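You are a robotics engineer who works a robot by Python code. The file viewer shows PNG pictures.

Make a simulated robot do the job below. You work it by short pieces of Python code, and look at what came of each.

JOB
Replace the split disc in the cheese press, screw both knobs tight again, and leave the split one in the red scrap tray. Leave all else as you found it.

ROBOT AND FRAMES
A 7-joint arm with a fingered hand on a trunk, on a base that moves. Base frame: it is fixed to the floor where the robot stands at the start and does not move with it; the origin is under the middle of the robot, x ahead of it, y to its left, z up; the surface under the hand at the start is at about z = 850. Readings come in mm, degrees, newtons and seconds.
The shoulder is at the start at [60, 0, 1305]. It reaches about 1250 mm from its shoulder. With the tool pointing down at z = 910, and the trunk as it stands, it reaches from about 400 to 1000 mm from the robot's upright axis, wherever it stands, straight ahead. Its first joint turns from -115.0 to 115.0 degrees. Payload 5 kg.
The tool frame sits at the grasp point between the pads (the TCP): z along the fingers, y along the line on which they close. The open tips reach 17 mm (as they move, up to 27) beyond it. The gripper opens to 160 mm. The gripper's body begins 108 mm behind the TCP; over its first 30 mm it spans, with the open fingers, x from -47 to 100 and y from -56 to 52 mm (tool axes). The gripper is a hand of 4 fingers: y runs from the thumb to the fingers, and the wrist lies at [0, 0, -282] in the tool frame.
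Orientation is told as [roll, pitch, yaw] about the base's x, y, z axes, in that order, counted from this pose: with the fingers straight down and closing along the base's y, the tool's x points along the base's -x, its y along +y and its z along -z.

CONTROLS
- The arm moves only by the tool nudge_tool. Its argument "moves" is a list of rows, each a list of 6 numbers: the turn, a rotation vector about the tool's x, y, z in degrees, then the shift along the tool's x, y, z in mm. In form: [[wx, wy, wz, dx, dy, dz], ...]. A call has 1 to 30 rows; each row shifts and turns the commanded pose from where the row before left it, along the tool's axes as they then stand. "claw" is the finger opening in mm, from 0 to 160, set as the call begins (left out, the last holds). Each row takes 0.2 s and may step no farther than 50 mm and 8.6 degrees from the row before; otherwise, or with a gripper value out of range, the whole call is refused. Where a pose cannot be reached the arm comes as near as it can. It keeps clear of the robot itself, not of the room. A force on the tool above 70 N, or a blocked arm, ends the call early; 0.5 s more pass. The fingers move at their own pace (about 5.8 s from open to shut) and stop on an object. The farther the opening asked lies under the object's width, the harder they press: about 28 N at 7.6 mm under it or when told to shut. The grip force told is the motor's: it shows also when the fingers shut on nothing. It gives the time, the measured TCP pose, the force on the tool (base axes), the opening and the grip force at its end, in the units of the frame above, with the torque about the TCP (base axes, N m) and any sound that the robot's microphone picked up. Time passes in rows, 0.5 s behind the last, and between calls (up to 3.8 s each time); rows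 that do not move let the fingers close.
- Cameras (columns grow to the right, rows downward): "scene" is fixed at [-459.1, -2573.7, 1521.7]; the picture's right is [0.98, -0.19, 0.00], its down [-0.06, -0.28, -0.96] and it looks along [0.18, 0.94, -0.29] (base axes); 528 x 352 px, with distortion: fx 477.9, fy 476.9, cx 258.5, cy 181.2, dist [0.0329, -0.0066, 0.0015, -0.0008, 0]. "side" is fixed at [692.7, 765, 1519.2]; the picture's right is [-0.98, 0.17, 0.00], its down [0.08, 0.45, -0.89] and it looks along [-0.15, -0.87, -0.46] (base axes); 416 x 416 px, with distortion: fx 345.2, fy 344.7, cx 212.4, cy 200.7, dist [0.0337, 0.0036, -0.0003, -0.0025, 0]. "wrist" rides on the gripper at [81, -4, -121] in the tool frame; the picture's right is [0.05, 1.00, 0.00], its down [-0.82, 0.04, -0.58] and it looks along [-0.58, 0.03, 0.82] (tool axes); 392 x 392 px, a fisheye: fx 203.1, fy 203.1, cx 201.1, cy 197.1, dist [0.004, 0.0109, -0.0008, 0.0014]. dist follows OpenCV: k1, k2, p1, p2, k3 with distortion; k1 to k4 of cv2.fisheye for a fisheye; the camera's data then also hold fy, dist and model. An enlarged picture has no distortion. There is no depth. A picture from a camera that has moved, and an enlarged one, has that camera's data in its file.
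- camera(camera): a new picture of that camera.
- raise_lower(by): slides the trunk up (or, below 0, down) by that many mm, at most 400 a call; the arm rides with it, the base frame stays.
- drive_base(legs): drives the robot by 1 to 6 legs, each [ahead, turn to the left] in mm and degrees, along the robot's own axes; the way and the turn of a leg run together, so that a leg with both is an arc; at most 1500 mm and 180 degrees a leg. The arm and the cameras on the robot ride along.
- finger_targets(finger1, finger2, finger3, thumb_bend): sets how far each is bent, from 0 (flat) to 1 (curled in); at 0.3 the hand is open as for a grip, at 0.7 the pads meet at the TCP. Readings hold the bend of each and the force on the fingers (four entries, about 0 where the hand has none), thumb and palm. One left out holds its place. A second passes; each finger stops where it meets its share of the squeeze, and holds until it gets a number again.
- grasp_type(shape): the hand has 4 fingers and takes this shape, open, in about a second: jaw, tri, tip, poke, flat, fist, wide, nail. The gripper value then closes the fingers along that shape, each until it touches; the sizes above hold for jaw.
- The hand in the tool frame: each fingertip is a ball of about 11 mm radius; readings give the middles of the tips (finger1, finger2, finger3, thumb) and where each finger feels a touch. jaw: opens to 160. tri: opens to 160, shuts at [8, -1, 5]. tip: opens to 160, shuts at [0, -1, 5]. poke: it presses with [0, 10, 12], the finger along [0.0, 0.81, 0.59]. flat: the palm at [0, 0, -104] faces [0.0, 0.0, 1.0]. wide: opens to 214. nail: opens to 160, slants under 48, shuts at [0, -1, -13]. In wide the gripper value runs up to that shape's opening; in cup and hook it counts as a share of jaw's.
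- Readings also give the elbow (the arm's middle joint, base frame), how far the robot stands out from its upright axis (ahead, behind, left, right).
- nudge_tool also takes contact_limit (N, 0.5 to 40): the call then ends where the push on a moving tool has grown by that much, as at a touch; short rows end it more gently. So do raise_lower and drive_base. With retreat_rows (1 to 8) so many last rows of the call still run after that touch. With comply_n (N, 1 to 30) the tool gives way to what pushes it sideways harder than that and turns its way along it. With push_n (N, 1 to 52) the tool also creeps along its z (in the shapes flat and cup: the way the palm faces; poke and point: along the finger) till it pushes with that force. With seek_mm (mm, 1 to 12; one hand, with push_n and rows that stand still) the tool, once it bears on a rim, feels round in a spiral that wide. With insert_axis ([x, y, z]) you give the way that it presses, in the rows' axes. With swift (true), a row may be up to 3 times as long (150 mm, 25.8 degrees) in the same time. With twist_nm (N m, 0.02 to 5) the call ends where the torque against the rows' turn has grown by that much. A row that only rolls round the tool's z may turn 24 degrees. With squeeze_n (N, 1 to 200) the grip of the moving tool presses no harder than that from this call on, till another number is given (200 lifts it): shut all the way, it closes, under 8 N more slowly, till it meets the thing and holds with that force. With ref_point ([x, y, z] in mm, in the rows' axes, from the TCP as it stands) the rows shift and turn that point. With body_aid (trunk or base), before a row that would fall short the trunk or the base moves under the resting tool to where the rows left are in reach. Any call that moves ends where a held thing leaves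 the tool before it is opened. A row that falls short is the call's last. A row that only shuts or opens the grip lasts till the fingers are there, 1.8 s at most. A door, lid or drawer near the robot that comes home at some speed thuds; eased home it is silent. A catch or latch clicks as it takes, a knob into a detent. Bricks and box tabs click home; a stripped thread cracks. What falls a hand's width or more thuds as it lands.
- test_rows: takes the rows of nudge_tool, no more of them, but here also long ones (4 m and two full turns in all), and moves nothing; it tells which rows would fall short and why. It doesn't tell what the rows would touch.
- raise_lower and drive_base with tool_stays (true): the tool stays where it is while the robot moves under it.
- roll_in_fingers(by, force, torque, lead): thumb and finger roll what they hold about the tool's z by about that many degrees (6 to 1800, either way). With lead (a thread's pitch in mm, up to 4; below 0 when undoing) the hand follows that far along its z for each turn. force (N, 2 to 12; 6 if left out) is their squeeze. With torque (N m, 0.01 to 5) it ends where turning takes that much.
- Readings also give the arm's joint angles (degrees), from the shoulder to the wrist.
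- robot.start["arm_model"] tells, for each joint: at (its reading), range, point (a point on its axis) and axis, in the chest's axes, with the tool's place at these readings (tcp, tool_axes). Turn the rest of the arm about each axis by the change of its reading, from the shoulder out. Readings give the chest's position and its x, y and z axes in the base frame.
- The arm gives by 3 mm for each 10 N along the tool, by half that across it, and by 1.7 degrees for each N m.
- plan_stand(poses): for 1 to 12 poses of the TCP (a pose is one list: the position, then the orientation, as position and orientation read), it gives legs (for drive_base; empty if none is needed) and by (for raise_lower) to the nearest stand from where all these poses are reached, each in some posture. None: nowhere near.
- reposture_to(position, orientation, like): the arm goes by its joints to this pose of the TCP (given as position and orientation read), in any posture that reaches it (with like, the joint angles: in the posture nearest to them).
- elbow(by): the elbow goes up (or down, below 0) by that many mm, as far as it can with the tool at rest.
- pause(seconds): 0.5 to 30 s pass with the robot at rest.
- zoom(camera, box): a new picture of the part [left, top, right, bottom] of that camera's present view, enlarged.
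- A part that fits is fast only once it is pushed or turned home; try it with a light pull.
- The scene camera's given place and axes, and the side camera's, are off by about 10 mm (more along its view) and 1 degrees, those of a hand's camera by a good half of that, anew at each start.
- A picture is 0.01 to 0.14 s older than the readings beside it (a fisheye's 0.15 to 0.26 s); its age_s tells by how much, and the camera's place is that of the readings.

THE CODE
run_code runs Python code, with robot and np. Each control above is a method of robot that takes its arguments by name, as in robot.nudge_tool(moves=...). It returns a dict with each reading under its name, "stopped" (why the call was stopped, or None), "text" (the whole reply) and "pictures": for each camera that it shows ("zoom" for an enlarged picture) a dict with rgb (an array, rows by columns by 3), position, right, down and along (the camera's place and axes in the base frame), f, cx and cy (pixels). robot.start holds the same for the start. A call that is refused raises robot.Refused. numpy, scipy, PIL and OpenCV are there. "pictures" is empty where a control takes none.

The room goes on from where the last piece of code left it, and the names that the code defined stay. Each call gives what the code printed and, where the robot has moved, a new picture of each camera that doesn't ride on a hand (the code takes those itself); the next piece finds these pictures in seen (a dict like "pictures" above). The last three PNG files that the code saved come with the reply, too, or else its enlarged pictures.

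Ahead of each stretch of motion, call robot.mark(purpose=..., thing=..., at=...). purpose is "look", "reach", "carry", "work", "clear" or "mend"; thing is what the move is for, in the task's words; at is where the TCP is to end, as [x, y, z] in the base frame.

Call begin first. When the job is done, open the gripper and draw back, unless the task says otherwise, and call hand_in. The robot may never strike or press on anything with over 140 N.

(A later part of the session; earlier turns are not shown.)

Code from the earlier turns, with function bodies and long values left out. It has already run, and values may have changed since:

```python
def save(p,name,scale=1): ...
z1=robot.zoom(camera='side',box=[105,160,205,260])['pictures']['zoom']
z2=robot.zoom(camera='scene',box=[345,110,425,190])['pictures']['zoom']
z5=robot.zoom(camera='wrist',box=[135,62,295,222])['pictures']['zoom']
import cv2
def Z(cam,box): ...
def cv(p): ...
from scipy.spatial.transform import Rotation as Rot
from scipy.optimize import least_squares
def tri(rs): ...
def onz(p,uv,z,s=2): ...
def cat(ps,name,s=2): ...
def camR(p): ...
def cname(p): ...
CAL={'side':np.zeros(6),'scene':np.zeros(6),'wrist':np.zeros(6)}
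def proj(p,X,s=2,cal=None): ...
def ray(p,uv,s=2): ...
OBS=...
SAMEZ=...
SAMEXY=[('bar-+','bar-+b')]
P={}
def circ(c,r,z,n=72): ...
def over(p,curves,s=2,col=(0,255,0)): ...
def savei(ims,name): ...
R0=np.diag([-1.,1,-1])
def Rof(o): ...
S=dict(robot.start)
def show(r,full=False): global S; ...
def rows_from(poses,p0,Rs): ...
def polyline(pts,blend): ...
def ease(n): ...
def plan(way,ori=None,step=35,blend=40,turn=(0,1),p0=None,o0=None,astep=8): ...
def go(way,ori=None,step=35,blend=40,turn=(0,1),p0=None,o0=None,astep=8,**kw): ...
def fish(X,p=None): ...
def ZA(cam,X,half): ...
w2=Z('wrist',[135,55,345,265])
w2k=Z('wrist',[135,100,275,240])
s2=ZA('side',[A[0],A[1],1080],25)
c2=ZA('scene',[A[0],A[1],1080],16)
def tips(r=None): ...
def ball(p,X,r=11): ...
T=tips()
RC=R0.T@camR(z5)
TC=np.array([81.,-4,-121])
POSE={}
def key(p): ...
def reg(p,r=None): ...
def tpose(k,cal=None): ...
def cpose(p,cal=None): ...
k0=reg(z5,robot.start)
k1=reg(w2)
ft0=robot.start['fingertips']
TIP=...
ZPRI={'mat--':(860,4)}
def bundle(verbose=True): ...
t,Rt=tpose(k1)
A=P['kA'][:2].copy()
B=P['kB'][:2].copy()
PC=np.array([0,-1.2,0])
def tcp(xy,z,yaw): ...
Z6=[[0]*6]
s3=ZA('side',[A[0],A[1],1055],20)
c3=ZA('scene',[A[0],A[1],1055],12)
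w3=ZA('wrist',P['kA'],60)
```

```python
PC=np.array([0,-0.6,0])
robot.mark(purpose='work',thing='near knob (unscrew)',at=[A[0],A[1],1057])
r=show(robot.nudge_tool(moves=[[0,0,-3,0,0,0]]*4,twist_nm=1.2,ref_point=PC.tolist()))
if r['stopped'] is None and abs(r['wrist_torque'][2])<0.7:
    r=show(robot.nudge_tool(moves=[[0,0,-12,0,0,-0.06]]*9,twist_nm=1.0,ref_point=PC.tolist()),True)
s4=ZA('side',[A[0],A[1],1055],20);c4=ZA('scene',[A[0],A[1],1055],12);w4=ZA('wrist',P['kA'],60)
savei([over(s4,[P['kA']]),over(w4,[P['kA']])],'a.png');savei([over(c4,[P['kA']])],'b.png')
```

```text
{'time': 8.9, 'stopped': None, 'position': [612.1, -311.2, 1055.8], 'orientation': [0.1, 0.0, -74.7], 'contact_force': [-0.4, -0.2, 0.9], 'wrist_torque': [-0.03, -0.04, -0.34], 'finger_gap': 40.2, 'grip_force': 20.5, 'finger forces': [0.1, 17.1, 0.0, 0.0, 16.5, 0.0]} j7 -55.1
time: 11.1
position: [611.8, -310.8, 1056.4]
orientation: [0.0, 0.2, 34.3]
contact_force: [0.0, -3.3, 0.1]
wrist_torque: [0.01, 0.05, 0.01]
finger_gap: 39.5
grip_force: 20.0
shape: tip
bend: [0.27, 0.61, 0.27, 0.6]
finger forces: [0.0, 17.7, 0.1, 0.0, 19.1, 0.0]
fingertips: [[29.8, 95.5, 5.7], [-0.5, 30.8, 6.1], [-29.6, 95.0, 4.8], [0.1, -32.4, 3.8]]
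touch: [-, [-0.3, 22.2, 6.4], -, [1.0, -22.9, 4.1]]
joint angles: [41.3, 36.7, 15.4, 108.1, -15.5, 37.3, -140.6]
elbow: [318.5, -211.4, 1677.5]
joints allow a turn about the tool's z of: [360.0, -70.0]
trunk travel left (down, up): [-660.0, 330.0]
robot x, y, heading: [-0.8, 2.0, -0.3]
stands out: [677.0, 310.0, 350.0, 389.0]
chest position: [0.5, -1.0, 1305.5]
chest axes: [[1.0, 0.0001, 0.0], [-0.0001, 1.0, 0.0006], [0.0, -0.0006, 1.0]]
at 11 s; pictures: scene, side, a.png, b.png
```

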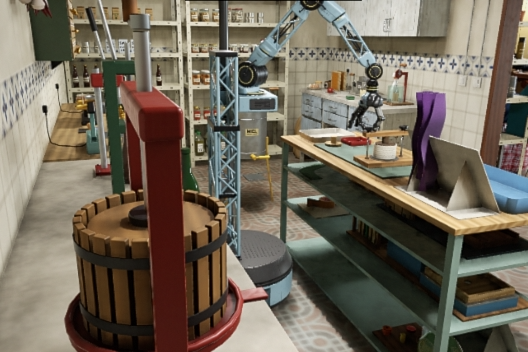

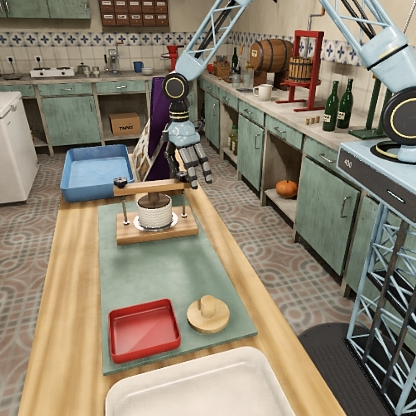

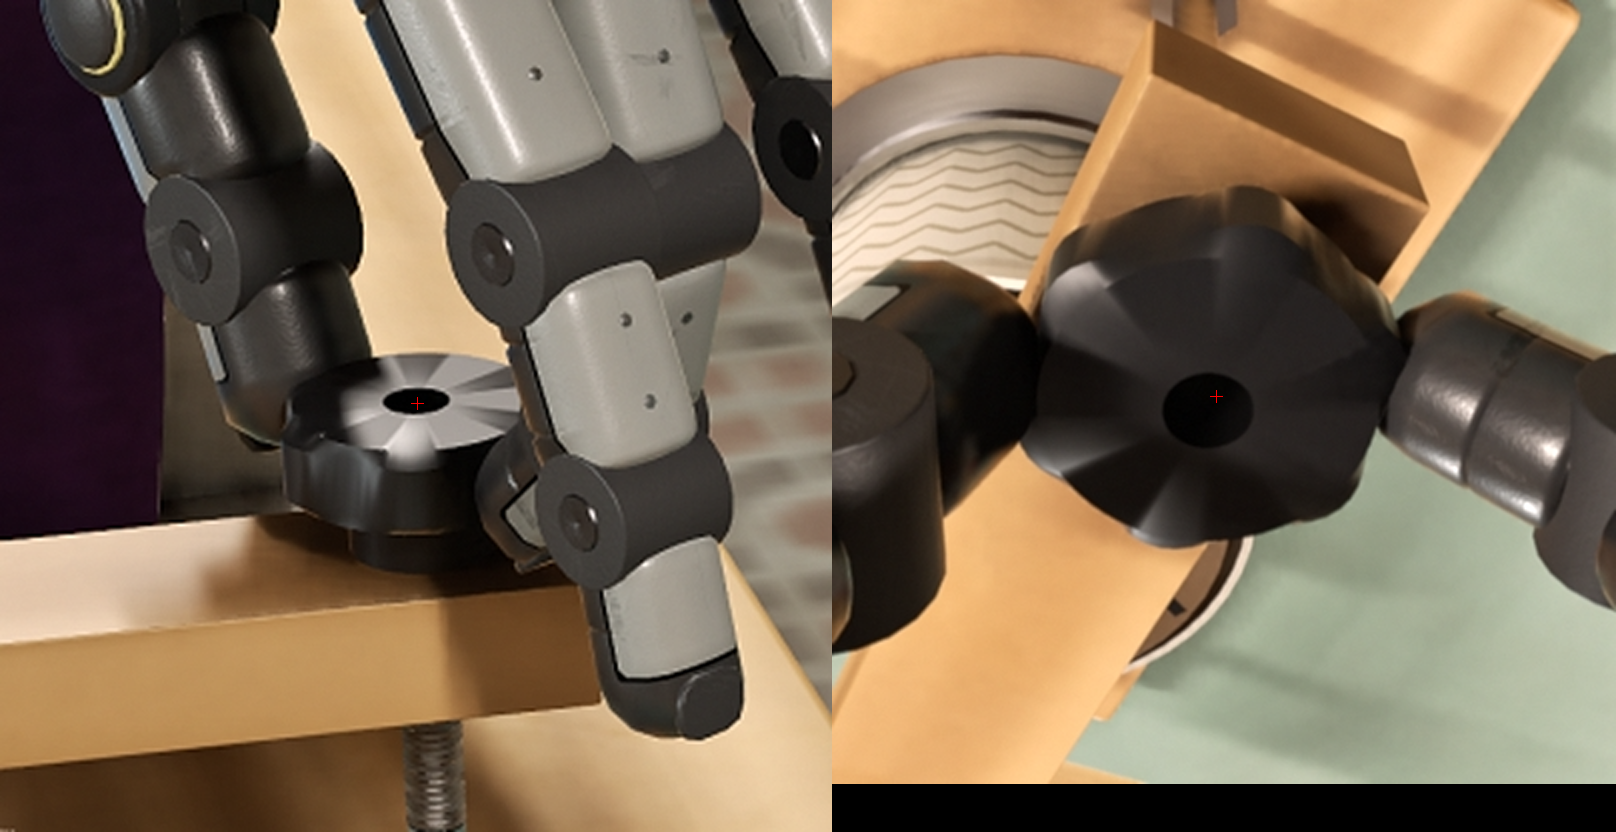

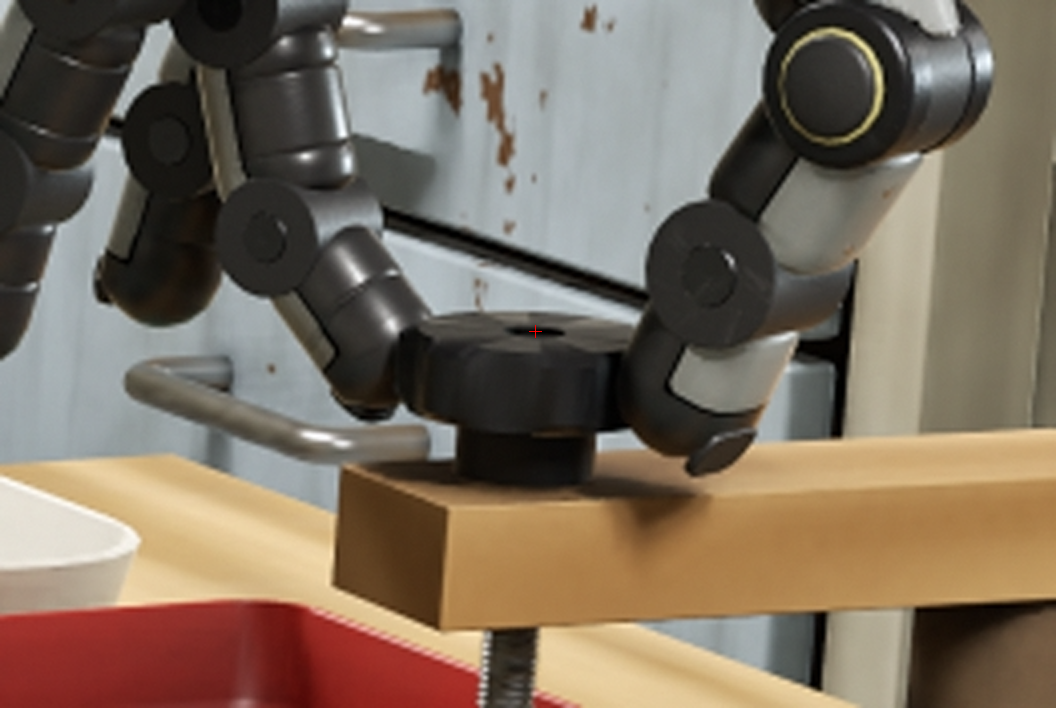

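```python
r=show(robot.roll_in_fingers(by=-1080,lead=-1.5,force=6),True)
def looks(X,names=('a.png','b.png'),marks=None,hs=20,hc=12,hw=60):
    s=ZA('side',X,hs);c=ZA('scene',X,hc);w=ZA('wrist',X,hw);m=marks if marks is not None else [np.array(X,float)]
    savei([over(s,m),over(w,m)],names[0]);savei([over(c,m)],names[1]);return s,c,w
s5,c5,w5=looks([A[0],A[1],1055],marks=[P['kA']])
```

```text
time: 78.0
position: [613.6, -310.5, 1060.1]
orientation: [0.8, 0.5, 84.7]
contact_force: [0.1, -0.2, 0.8]
mean force: [0.08, 0.08, 0.08]
wrist_torque: [0.0, 0.01, 0.0]
finger_gap: 51.9
grip_force: 0.0
shape: tip
bend: [0.02, 0.56, 0.02, 0.57]
finger forces: [0.0, 0.1, 0.0, 0.0, 0.0, 0.0]
fingertips: [[29.6, 122.8, -12.7], [0.3, 37.0, 7.1], [-29.9, 124.5, -13.9], [0.2, -38.8, 4.2]]
joint angles: [61.3, 44.1, 43.5, 107.6, -42.5, 46.7, -169.1]
elbow: [267.4, -308.9, 1640.1]
trunk travel left (down, up): [-660.0, 330.0]
robot x, y, heading: [-0.8, 2.0, -0.3]
stands out: [702.0, 310.0, 350.0, 416.0]
chest position: [-0.5, -0.2, 1303.1]
chest axes: [[1.0, 0.0, -0.0001], [0.0, 1.0, 0.0001], [0.0001, -0.0001, 1.0]]
fingers rolled: -950.0
strokes: 6
at 78 s; pictures: scene, side, a.png, b.png
```

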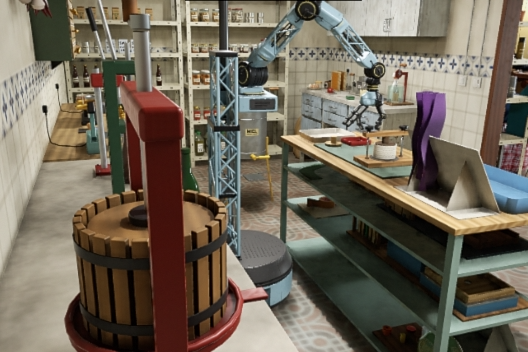

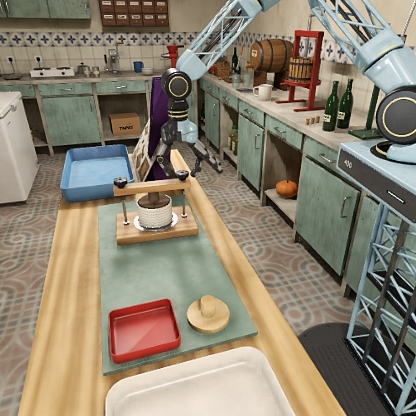

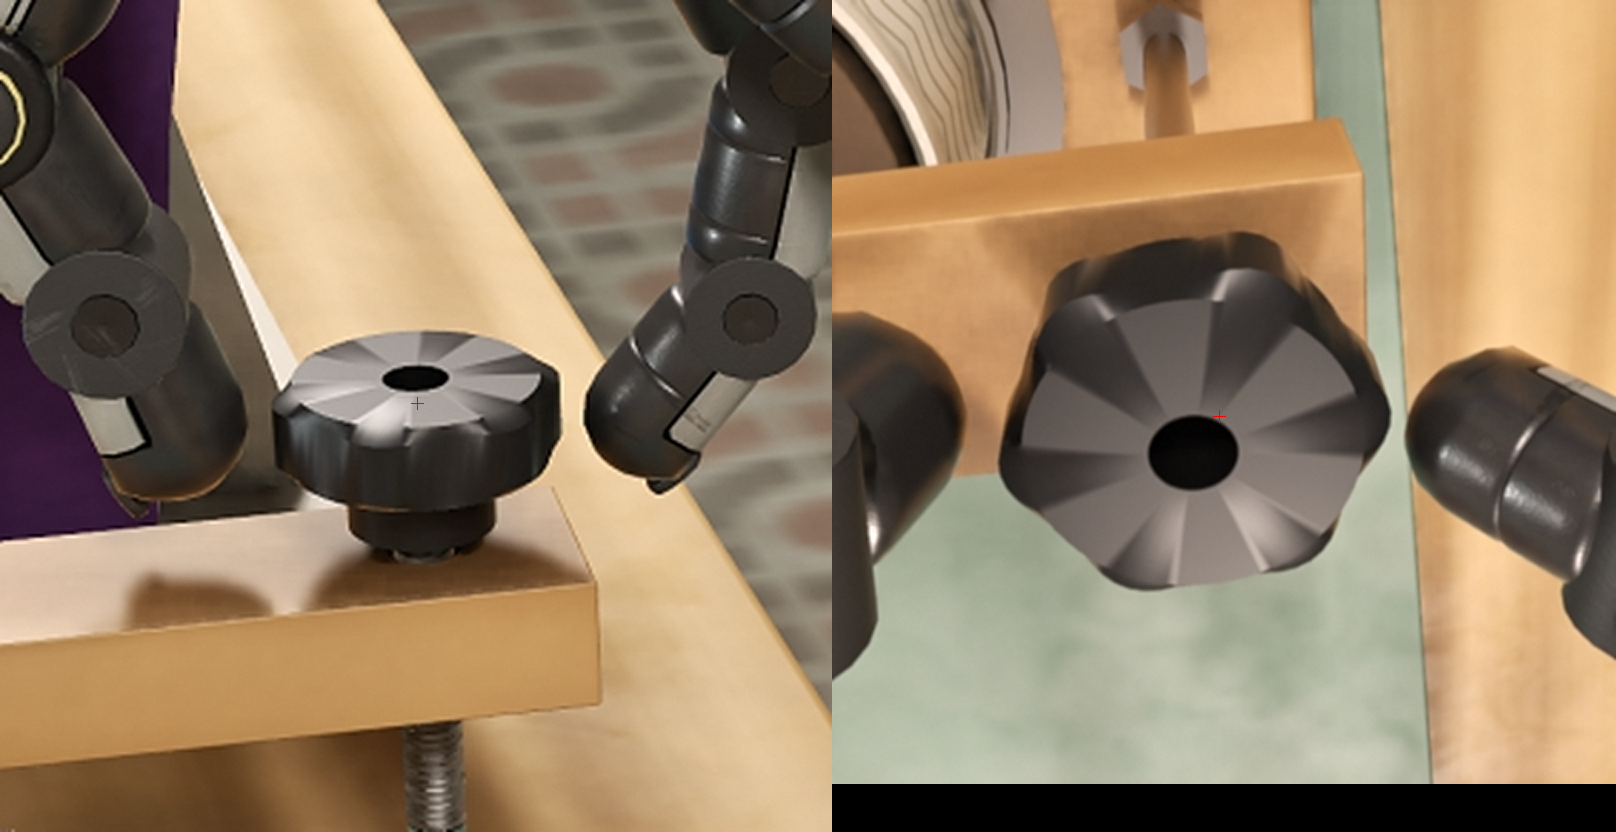

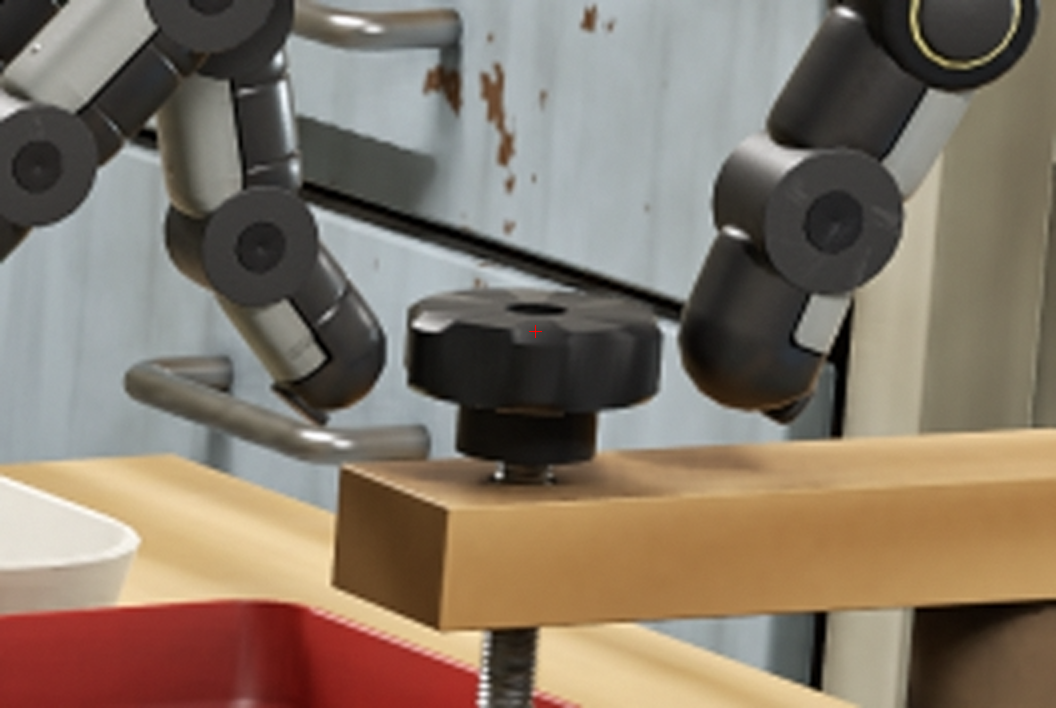

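```python
def ang(v): return np.degrees(np.arctan2(v[1],v[0]))
l1=onz(w5,(1388-832,410),1058);l2=onz(w5,(1002-832,468),1058);print('lobe dir',ang(l1-l2),np.linalg.norm(l1-l2))
print('top',tri([ray(s5,(415,378)),ray(c5,(536,309)),ray(w5,(1193-832,452))]))
la=ang(l1-l2)   # valley when 90+yaw = la+30 mod 60
y0=((la-60+270+30)%60)-30-270;print('y0',y0)
def spin(deg,dz=0,step=22):
    # deg>0: anticlockwise seen from above ; dz>0 up
    for n in range(1,40):
        u=np.diff(np.r_[0,ease(n)])
        if u.max()*abs(deg)<=step: break
    return [[0,0,round(float(-deg*a),3),0,0,round(float(-dz*a),4)] for a in u]
rows=spin(y0+10-84.7);print(len(rows),robot.test_rows(moves=rows)['text'])
r=show(robot.nudge_tool(moves=rows,claw=55,ref_point=[0,-0.8,0]),True)
w6=ZA('wrist',P['kA'],60);k=reg(w6);print(POSE[k]['t'])
savei([over(w6,[np.r_[A,1062.3]])],'a.png')
```

```text
lobe dir -172.82380204456243 47.955209014562904
top (array([ 613.61, -309.01, 1062.31]), array([1.47, 1.06, 1.82]))
y0 -292.8238020445624
20 every row is in reach
fingertips at the last pose, as now bent (base frame): [[486.0, -311.0, 1077.0], [576.0, -302.0, 1055.0], [499.0, -253.0, 1077.0], [651.0, -319.0, 1057.0]]
time: 82.5
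position: [613.3, -310.7, 1060.4]
orientation: [0.8, 0.5, 76.7]
contact_force: [-0.1, -0.2, 0.4]
wrist_torque: [0.01, -0.01, 0.03]
finger_gap: 52.6
grip_force: 0.1
shape: tip
bend: [0.02, 0.56, 0.01, 0.56]
finger forces: [0.0, 0.0, 0.0, 0.0, 0.0, 0.1]
fingertips: [[30.5, 122.4, -12.2], [0.3, 37.0, 7.1], [-29.7, 124.6, -15.2], [0.1, -40.3, 3.9]]
joint angles: [-3.0, 43.7, -42.8, 107.6, 39.9, 45.5, 131.8]
elbow: [429.3, -11.6, 1645.7]
joints allow a turn about the tool's z of: [60.0, -360.0]
trunk travel left (down, up): [-660.0, 330.0]
robot x, y, heading: [-0.8, 2.0, -0.3]
stands out: [703.0, 310.0, 350.0, 416.0]
chest position: [-0.5, -0.3, 1303.0]
chest axes: [[1.0, 0.0, -0.0001], [0.0, 1.0, 0.0002], [0.0001, -0.0002, 1.0]]
[ 614.12 -308.45 1062.71]
at 83 s; pictures: scene, side, a.png
```

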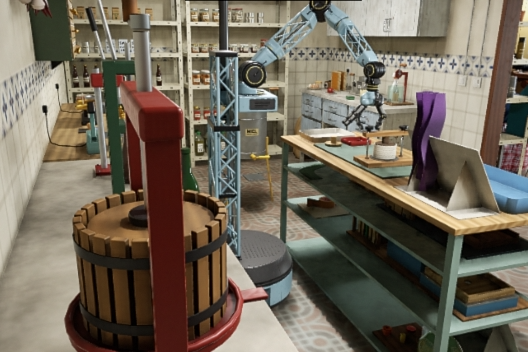

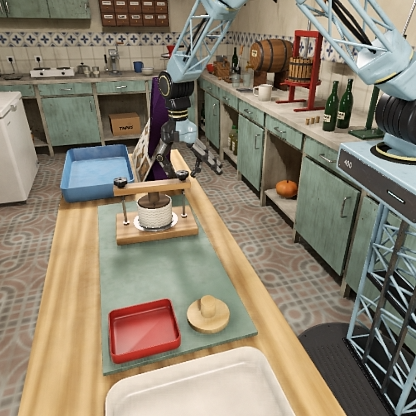

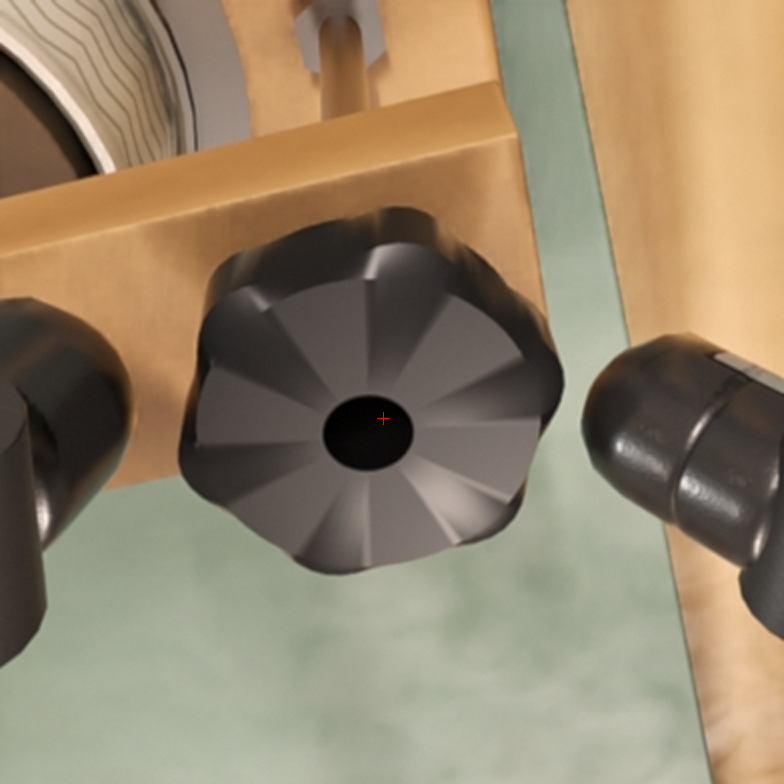

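```python
def tray_(p,uv,s=2):
    c=CAL['wrist'];o=TC+RC@c[:3];R=RC@Rot.from_rotvec(np.radians(c[3:])).as_matrix()
    u=(uv[0]+.5)/s-.5; v=(uv[1]+.5)/s-.5
    d=R@np.array([(u-p['cx'])/p['f'],(v-p['cy'])/p['f'],1]);return o,d/np.linalg.norm(d)
def intool(p,uv,zt):
    o,d=tray_(p,uv);return o+d*(zt-o[2])/d[2]
print(intool(w3,(1224-832,396),-2.2),intool(w4,(1208-832,410),-2.2),intool(w5,(1193-832,452),-2.2),intool(w6,(368,433),-2.0))
for p in (w3,w4,w5,w6):
    q=POSE[key(p)];print(q['t'],q['read'],Rot.from_matrix(q['R']@R0.T).as_euler('xyz',degrees=True))
s6=ZA('side',[A[0],A[1],1055],20);c6=ZA('scene',[A[0],A[1],1055],12);T=tips()
savei([over(s6,[ball(s6,T[1]),ball(s6,T[3]),np.r_[A,1062.3]]),over(c6,[ball(c6,T[1]),ball(c6,T[3]),np.r_[A,1062.3]])],'b.png')
```

```text
[ 0.   0.1 -2.2] [-0.08 -0.93 -2.2 ] [ 1.83 -0.35 -2.2 ] [ 2.44 -0.4  -2.  ]
[ 612.44 -310.9  1055.88] [ 611.7 -310.8 1056. ] [  0.12   0.23 -85.94]
[ 611.95 -311.19 1058.99] [ 611.8 -310.8 1056.4] [ 0.06  0.29 34.22]
[ 615.3  -309.33 1063.6 ] [ 613.6 -310.5 1060.1] [ 0.9   0.63 84.48]
[ 614.12 -308.45 1062.71] [ 613.3 -310.7 1060.4] [ 0.8   0.61 76.54]
at 83 s; pictures: b.png
```

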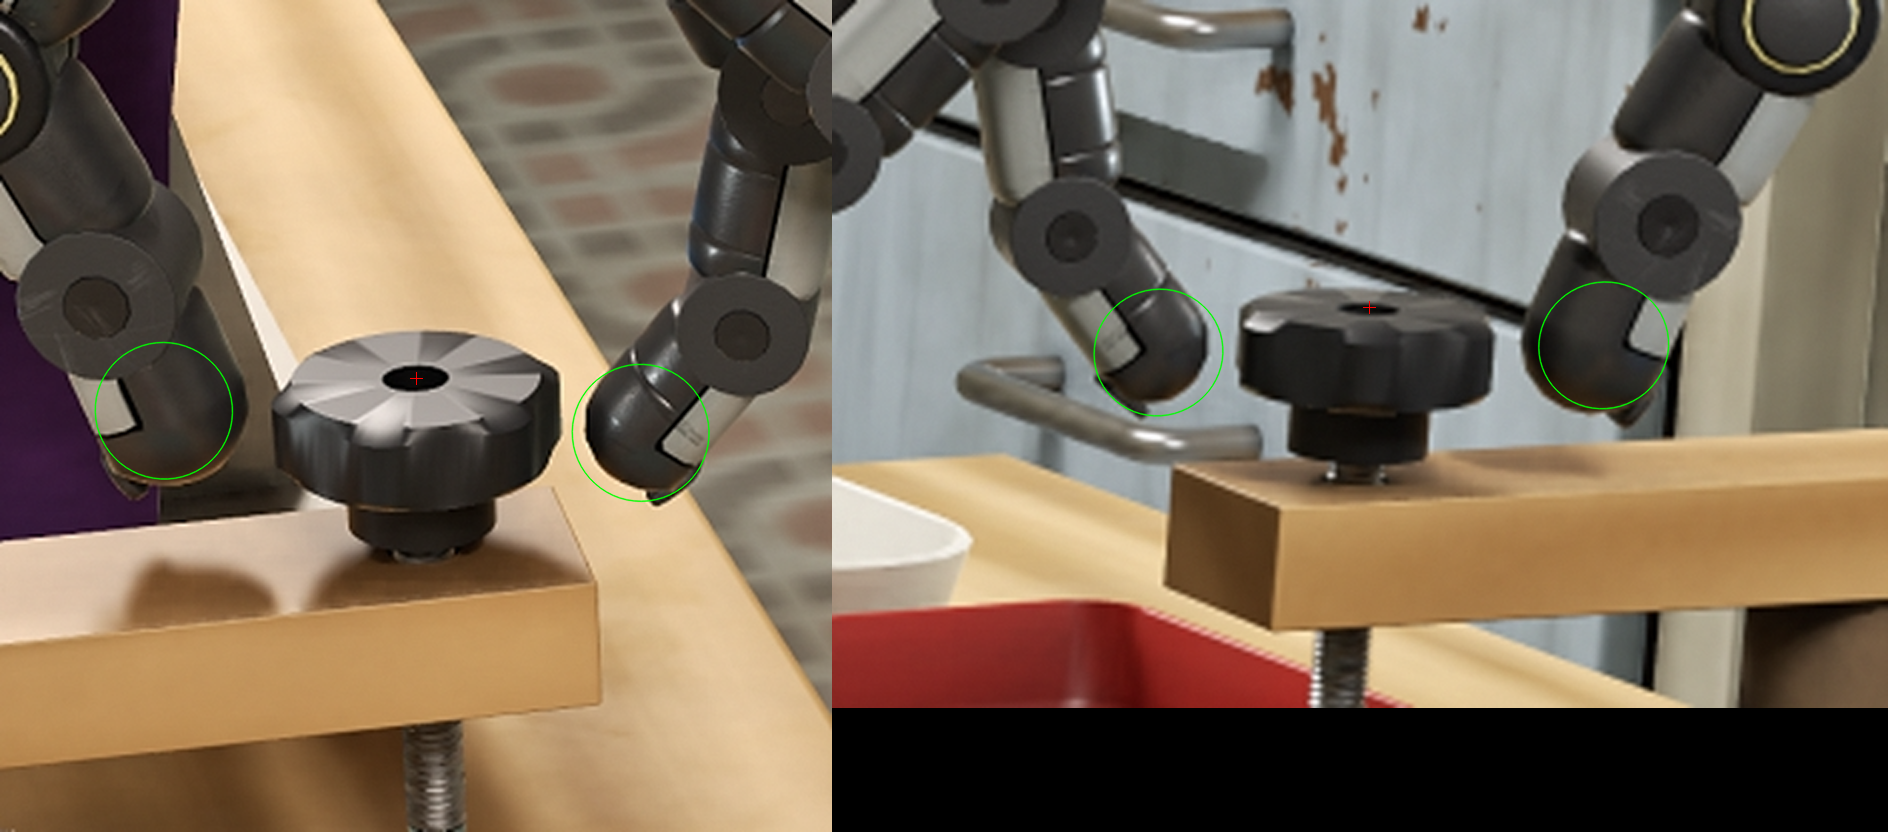

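```python
CMD=dict(p=np.array([612.3,-308.7,1060.6]),o=np.array([0.8,0.5,-283.4]))
PC=np.array([0,-0.6,0])
def mv(way,yaw=None,step=35,blend=40,turn=(0,1),astep=8,ori=None):
    # rows from the tracked commanded pose; updates the tracked pose
    o1=np.array(ori,float) if ori is not None else (CMD['o'].copy() if yaw is None else np.array([0,0,yaw],float))
    rows=plan(way,o1,step,blend,turn,CMD['p'],CMD['o'],astep)
    CMD['p']=np.array(way[-1],float);CMD['o']=o1;return rows
def sp(deg,dz=0,step=22):
    c=CMD['p']+Rof(CMD['o'])@PC;CMD['o']=CMD['o']+[0,0,deg];CMD['p']=c-Rof(CMD['o'])@PC+[0,0,dz]
    return spin(deg,dz,step)
def do(rows,full=False,**kw):
    r=show(robot.nudge_tool(moves=rows,**kw),full)
    if not full:
        ex={k:r[k] for k in r if k in('mean force','sound','sounds','heard')}
        if ex: print('   ',ex)
    return r
robot.mark(purpose='work',thing='near knob (unscrew)',at=[A[0],A[1],1070])
do(mv([tcp(A,1060.1,-292.8)],-292.8))
r=do(Z6*2+sp(360,1.5+1.5)+Z6*3,claw=32,squeeze_n=12,ref_point=PC.tolist(),full=True)
s7,c7,w7=looks([A[0],A[1],1055],marks=[np.r_[A,1063.8]])
```

```text
{'time': 83.4, 'stopped': None, 'position': [613.1, -311.6, 1059.6], 'orientation': [0.0, 0.0, 67.5], 'contact_force': [0.1, 0.0, 0.4], 'wrist_torque': [0.02, -0.02, -0.01], 'finger_gap': 52.6, 'grip_force': 0.1, 'finger forces': [0.0, 0.0, 0.0, 0.0, 0.1, 0.0]} j7 138.3
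time: 88.9
position: [612.2, -312.7, 1062.5]
orientation: [0.1, 0.3, 67.7]
contact_force: [0.9, -1.9, -3.5]
mean force: [1.22, -2.18, -2.85]
wrist_torque: [0.03, 0.05, -0.03]
finger_gap: 39.7
grip_force: 11.9
shape: tip
bend: [0.22, 0.6, 0.27, 0.6]
finger forces: [0.1, 9.7, 0.0, 0.0, 11.8, 0.0]
fingertips: [[29.0, 100.5, 3.2], [0.3, 30.9, 7.1], [-30.2, 95.3, 4.4], [-0.3, -33.0, 3.6]]
touch: [-, [-1.2, 22.4, 6.9], -, [-1.3, -22.4, 3.9]]
joint angles: [61.7, 43.6, 43.2, 108.0, -41.8, 45.7, -153.1]
elbow: [263.6, -309.4, 1645.1]
joints allow a turn about the tool's z of: [360.0, -40.0]
trunk travel left (down, up): [-660.0, 330.0]
robot x, y, heading: [-0.8, 2.0, -0.3]
stands out: [696.0, 310.0, 350.0, 416.0]
chest position: [-0.1, -0.6, 1303.0]
chest axes: [[1.0, 0.0, -0.0004], [0.0, 1.0, 0.0004], [0.0004, -0.0004, 1.0]]
at 89 s; pictures: scene, side, a.png, b.png
```

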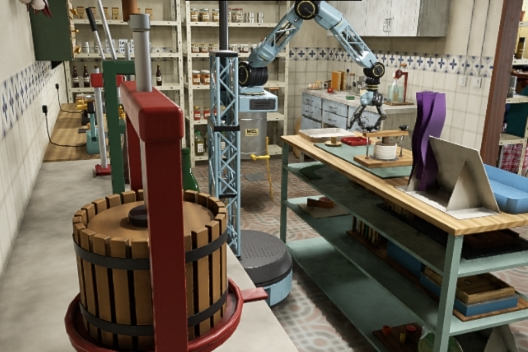

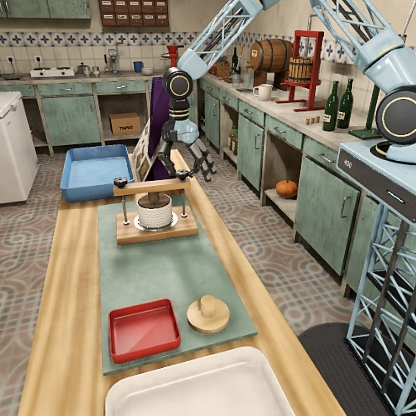

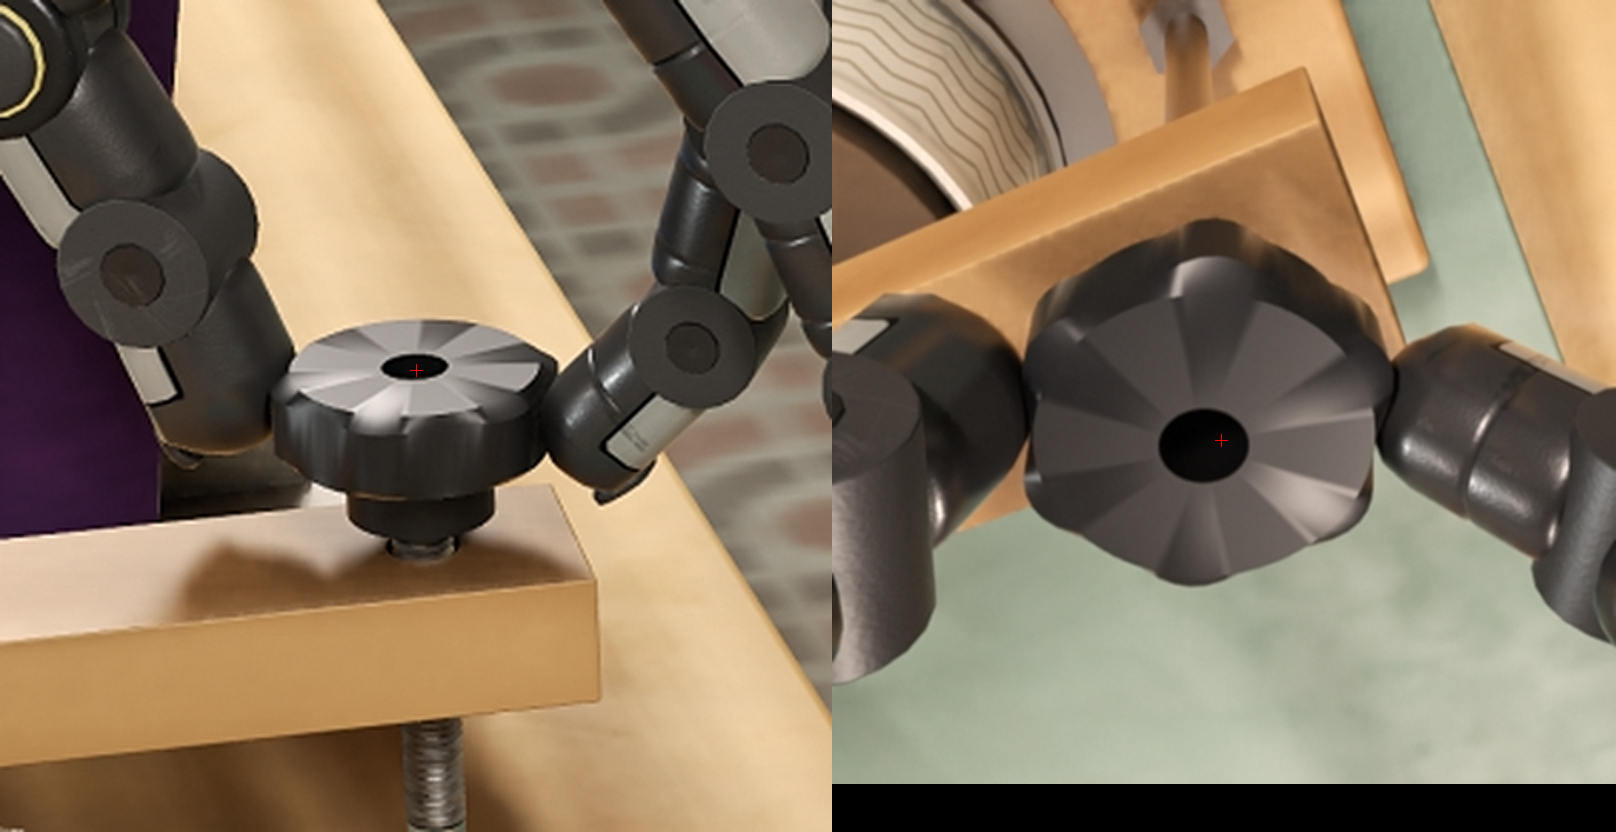

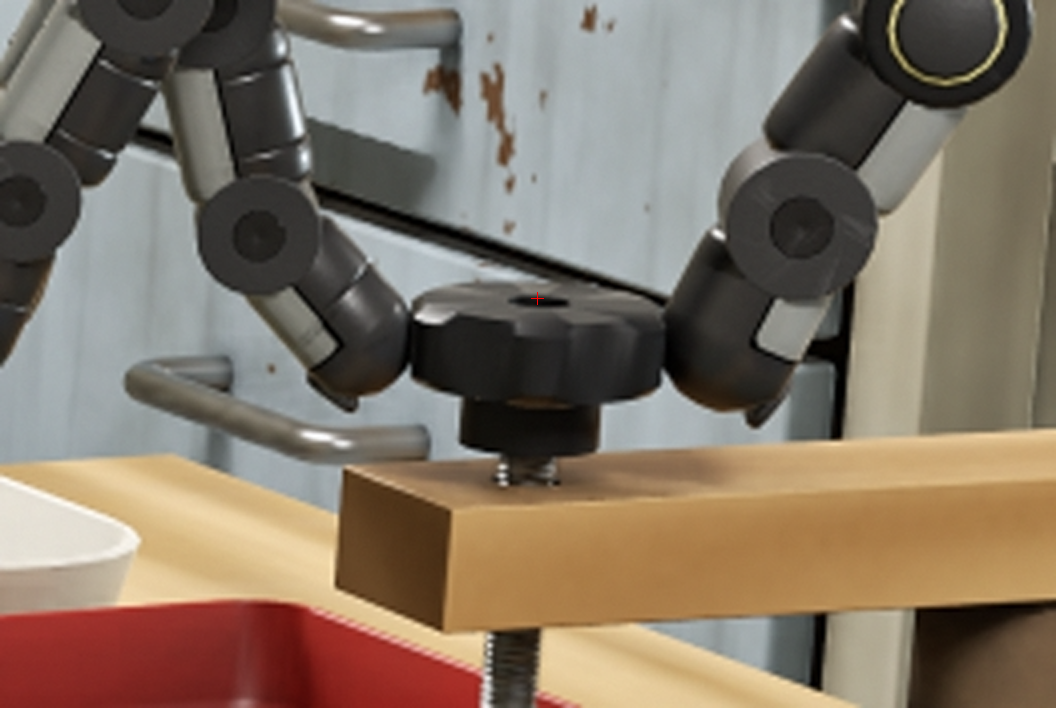

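```python
def gray(p): return cv2.cvtColor(p['rgb'].astype(np.uint8),cv2.COLOR_RGB2GRAY).astype(np.float32)
def match(p0,p1,uv,h=16,sr=20,s=2,up=4):
    g0,g1=gray(p0),gray(p1);u,v=int(uv[0]/s),int(uv[1]/s)
    t=cv2.resize(g0[v-h:v+h,u-h:u+h],None,fx=up,fy=up,interpolation=cv2.INTER_CUBIC)
    g1=np.pad(g1,sr,mode='edge')
    im=cv2.resize(g1[v-h:v+h+2*sr,u-h:u+h+2*sr],None,fx=up,fy=up,interpolation=cv2.INTER_CUBIC)
    m=cv2.matchTemplate(im,t,cv2.TM_CCOEFF_NORMED);_,q,_,l=cv2.minMaxLoc(m)
    return np.array(uv)+(np.array(l)/up-sr)*s,q
A0=A.copy();B0=B.copy()
def track(pr=True):
    s=Z('side',[105,160,205,260]);c=Z('scene',[345,110,425,190]);out=[]
    for K,us,uc in ((A0,(657,465),(369,426)),(B0,(177,524),(667,406))):
        X=np.r_[K,893];m1,q1=match(z1,s,us,h=15);m2,q2=match(z2,c,uc,h=11)
        f=lambda d:np.r_[(proj(z1,X+np.r_[d,0])-proj(z1,X)-(m1-us))*(q1>.7),(proj(z2,X+np.r_[d,0])-proj(z2,X)-(m2-uc))*(q2>.7)]
        o=least_squares(f,[0,0]);out.append(K+o.x)
        if pr: print('shift',o.x,'res',o.fun,round(q1,2),round(q2,2))
    return out
print(track())
print(intool(w7,(1204-832,446),-1.0))
```

```text
shift [-0.15 -1.22] res [0.09 0.06 0.12 0.02] 0.99 0.99
shift [-0.15 -0.07] res [-0.12 -0.11 -0.18  0.04] 0.99 1.0
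[array([ 611.93, -312.22]), array([ 811.94, -296.88])]
[-1.06 -0.49 -1.  ]
at 89 s; pictures: 068_zoom.png, 069_zoom.png
```

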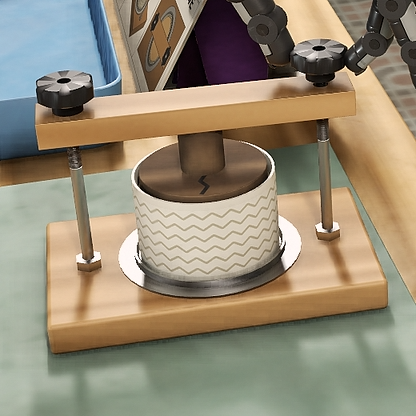

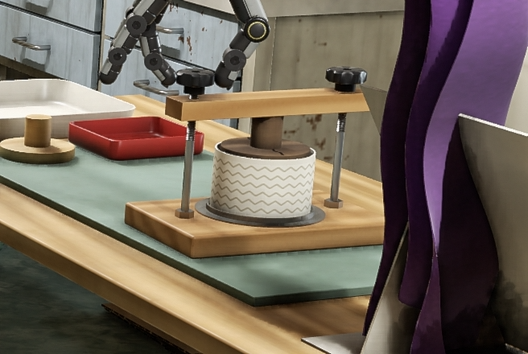

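```python
def sp(deg,dz=0,step=19,to=None):
    c=CMD['p']+Rof(CMD['o'])@PC;d=np.r_[(np.array(to)-c[:2]) if to is not None else [0,0],dz]
    for n in range(1,60):
        u=np.diff(np.r_[0,ease(n)])
        if u.max()*abs(deg)<=step: break
    rows=[]
    for a in u:
        sh=Rof(CMD['o']).T@(d*a);CMD['o']=CMD['o']+[0,0,deg*a]
        rows.append([0,0,round(float(-deg*a),4)]+[round(float(x),4) for x in sh])
    CMD['p']=c+d-Rof(CMD['o'])@PC
    return rows
def brief(r,tag=''):
    global S;S=r
    print(tag,r['time'],r['stopped'],np.array(r['position']),np.array(r['orientation']),'F',np.array(r.get('mean force',r['contact_force'])),'T',np.array(r['wrist_torque']),'gap',r['finger_gap'],[l for l in r['text'].split('\n') if 'sound' in l or 'hear' in l]);return r
def undo(K,n):
    for i in range(n):
        r=brief(robot.nudge_tool(moves=Z6+sp(-360,-1.5,23,to=K),claw=55,ref_point=PC.tolist()),'back')
        if r['stopped']: return
        r=brief(robot.nudge_tool(moves=Z6*2+sp(360,3.0)+Z6*3,claw=32,squeeze_n=12,ref_point=PC.tolist()),'turn')
        if r['stopped'] or r['mean force'][2]>-1.3 or np.hypot(*r['mean force'][:2])>6: return
undo(np.array([612.0,-311.7]),3)
print(track(),CMD)
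s7,c7,w7=looks([A[0],A[1],1055],marks=[np.r_[A,CMD['p'][2]+0.7]])
```

```text
back 94.2 None [ 614.  -312.  1063.7] [-0.3 -0.1 67.6] F [0.7 0.5 0.1] T [-0.01  0.    0.  ] gap 54.3 []
turn 100.4 None [ 613.6 -311.9 1065.3] [-0.1  0.2 67.9] F [-0.04 -0.17 -0.27] T [0.02 0.01 0.02] gap 40.8 []
shift [-0.15 -1.22] res [0.09 0.06 0.12 0.02] 0.99 0.99
shift [0. 0.] res [0. 0. 0. 0.] 0.99 1.0
[array([ 611.93, -312.22]), array([ 812.1 , -296.82])] {'p': array([ 611.45, -311.47, 1064.6 ]), 'o': array([ 0. ,  0. , 67.2])}
at 100 s; pictures: scene, side, a.png, b.png
```

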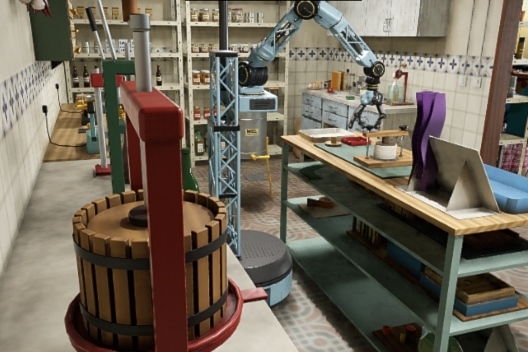

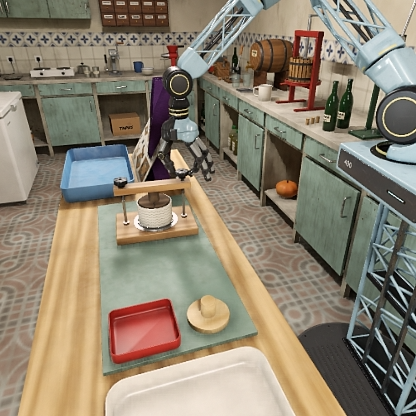

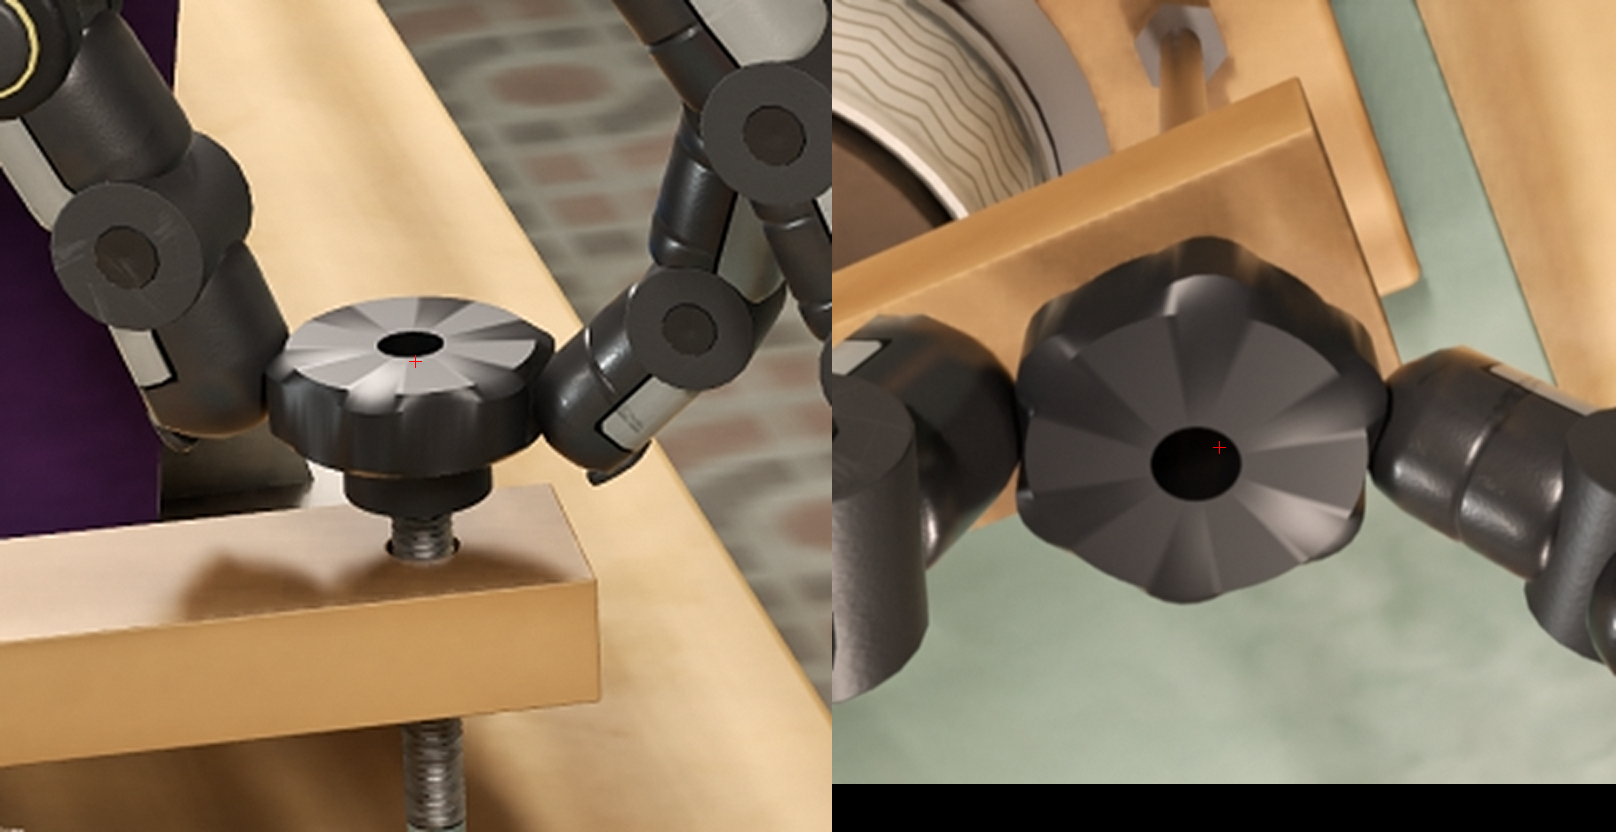

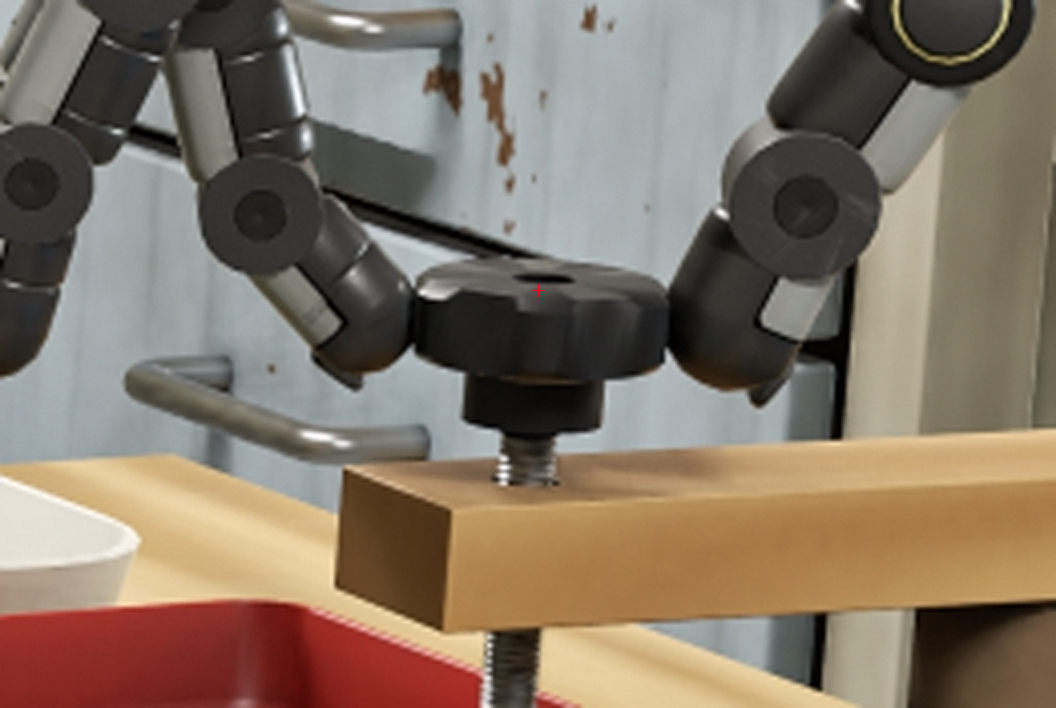

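```python
print('knob in tool',intool(w7,(1196-832,464),-2.0))
CMD['p']=np.array([612.3,-311.7,1065.6])
PA=np.array([615.,-135]);PB=np.array([805.,-122])
robot.mark(purpose='carry',thing='near knob',at=[PA[0],PA[1],884])
r=do(mv([[612.3,-311.7,1105],[615,-150,1095],tcp(PA,893,-53)],-53,blend=25,turn=(0.06,0.95),step=35))
r=do([[0,0,0,0,0,2.5]]*6,contact_limit=2.5)
s8,c8,w8=looks([PA[0],PA[1],880],marks=[np.r_[PA,886]])
sr=ZA('side',[A[0],A[1],1040],15);save(sr,'c.png',2)
```

```text
knob in tool [-0.05 -0.68 -2.  ]
{'time': 104.9, 'stopped': None, 'position': [613.6, -135.1, 893.0], 'orientation': [-0.1, 0.2, -52.1], 'contact_force': [-1.1, -0.2, -0.6], 'wrist_torque': [0.03, -0.05, -0.01], 'finger_gap': 40.9, 'grip_force': 11.9, 'finger forces': [0.1, 11.3, 0.0, 0.1, 11.3, 0.0]} j7 -36.5
{'time': 106.4, 'stopped': "stopped in row 5: the force on the tool changed by as much as was asked; the commanded pose now lies on the row's line, as far along as the tool got", 'position': [613.7, -136.1, 885.7], 'orientation': [-0.2, 0.0, -52.5], 'contact_force': [0.9, -0.2, 1.8], 'wrist_torque': [0.02, -0.01, -0.03], 'finger_gap': 41.0, 'grip_force': 12.3, 'finger forces': [0.0, 11.4, 0.1, 0.1, 11.5, 0.0]} j7 -36.1
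at 106 s; pictures: scene, side, a.png, b.png, c.png
```

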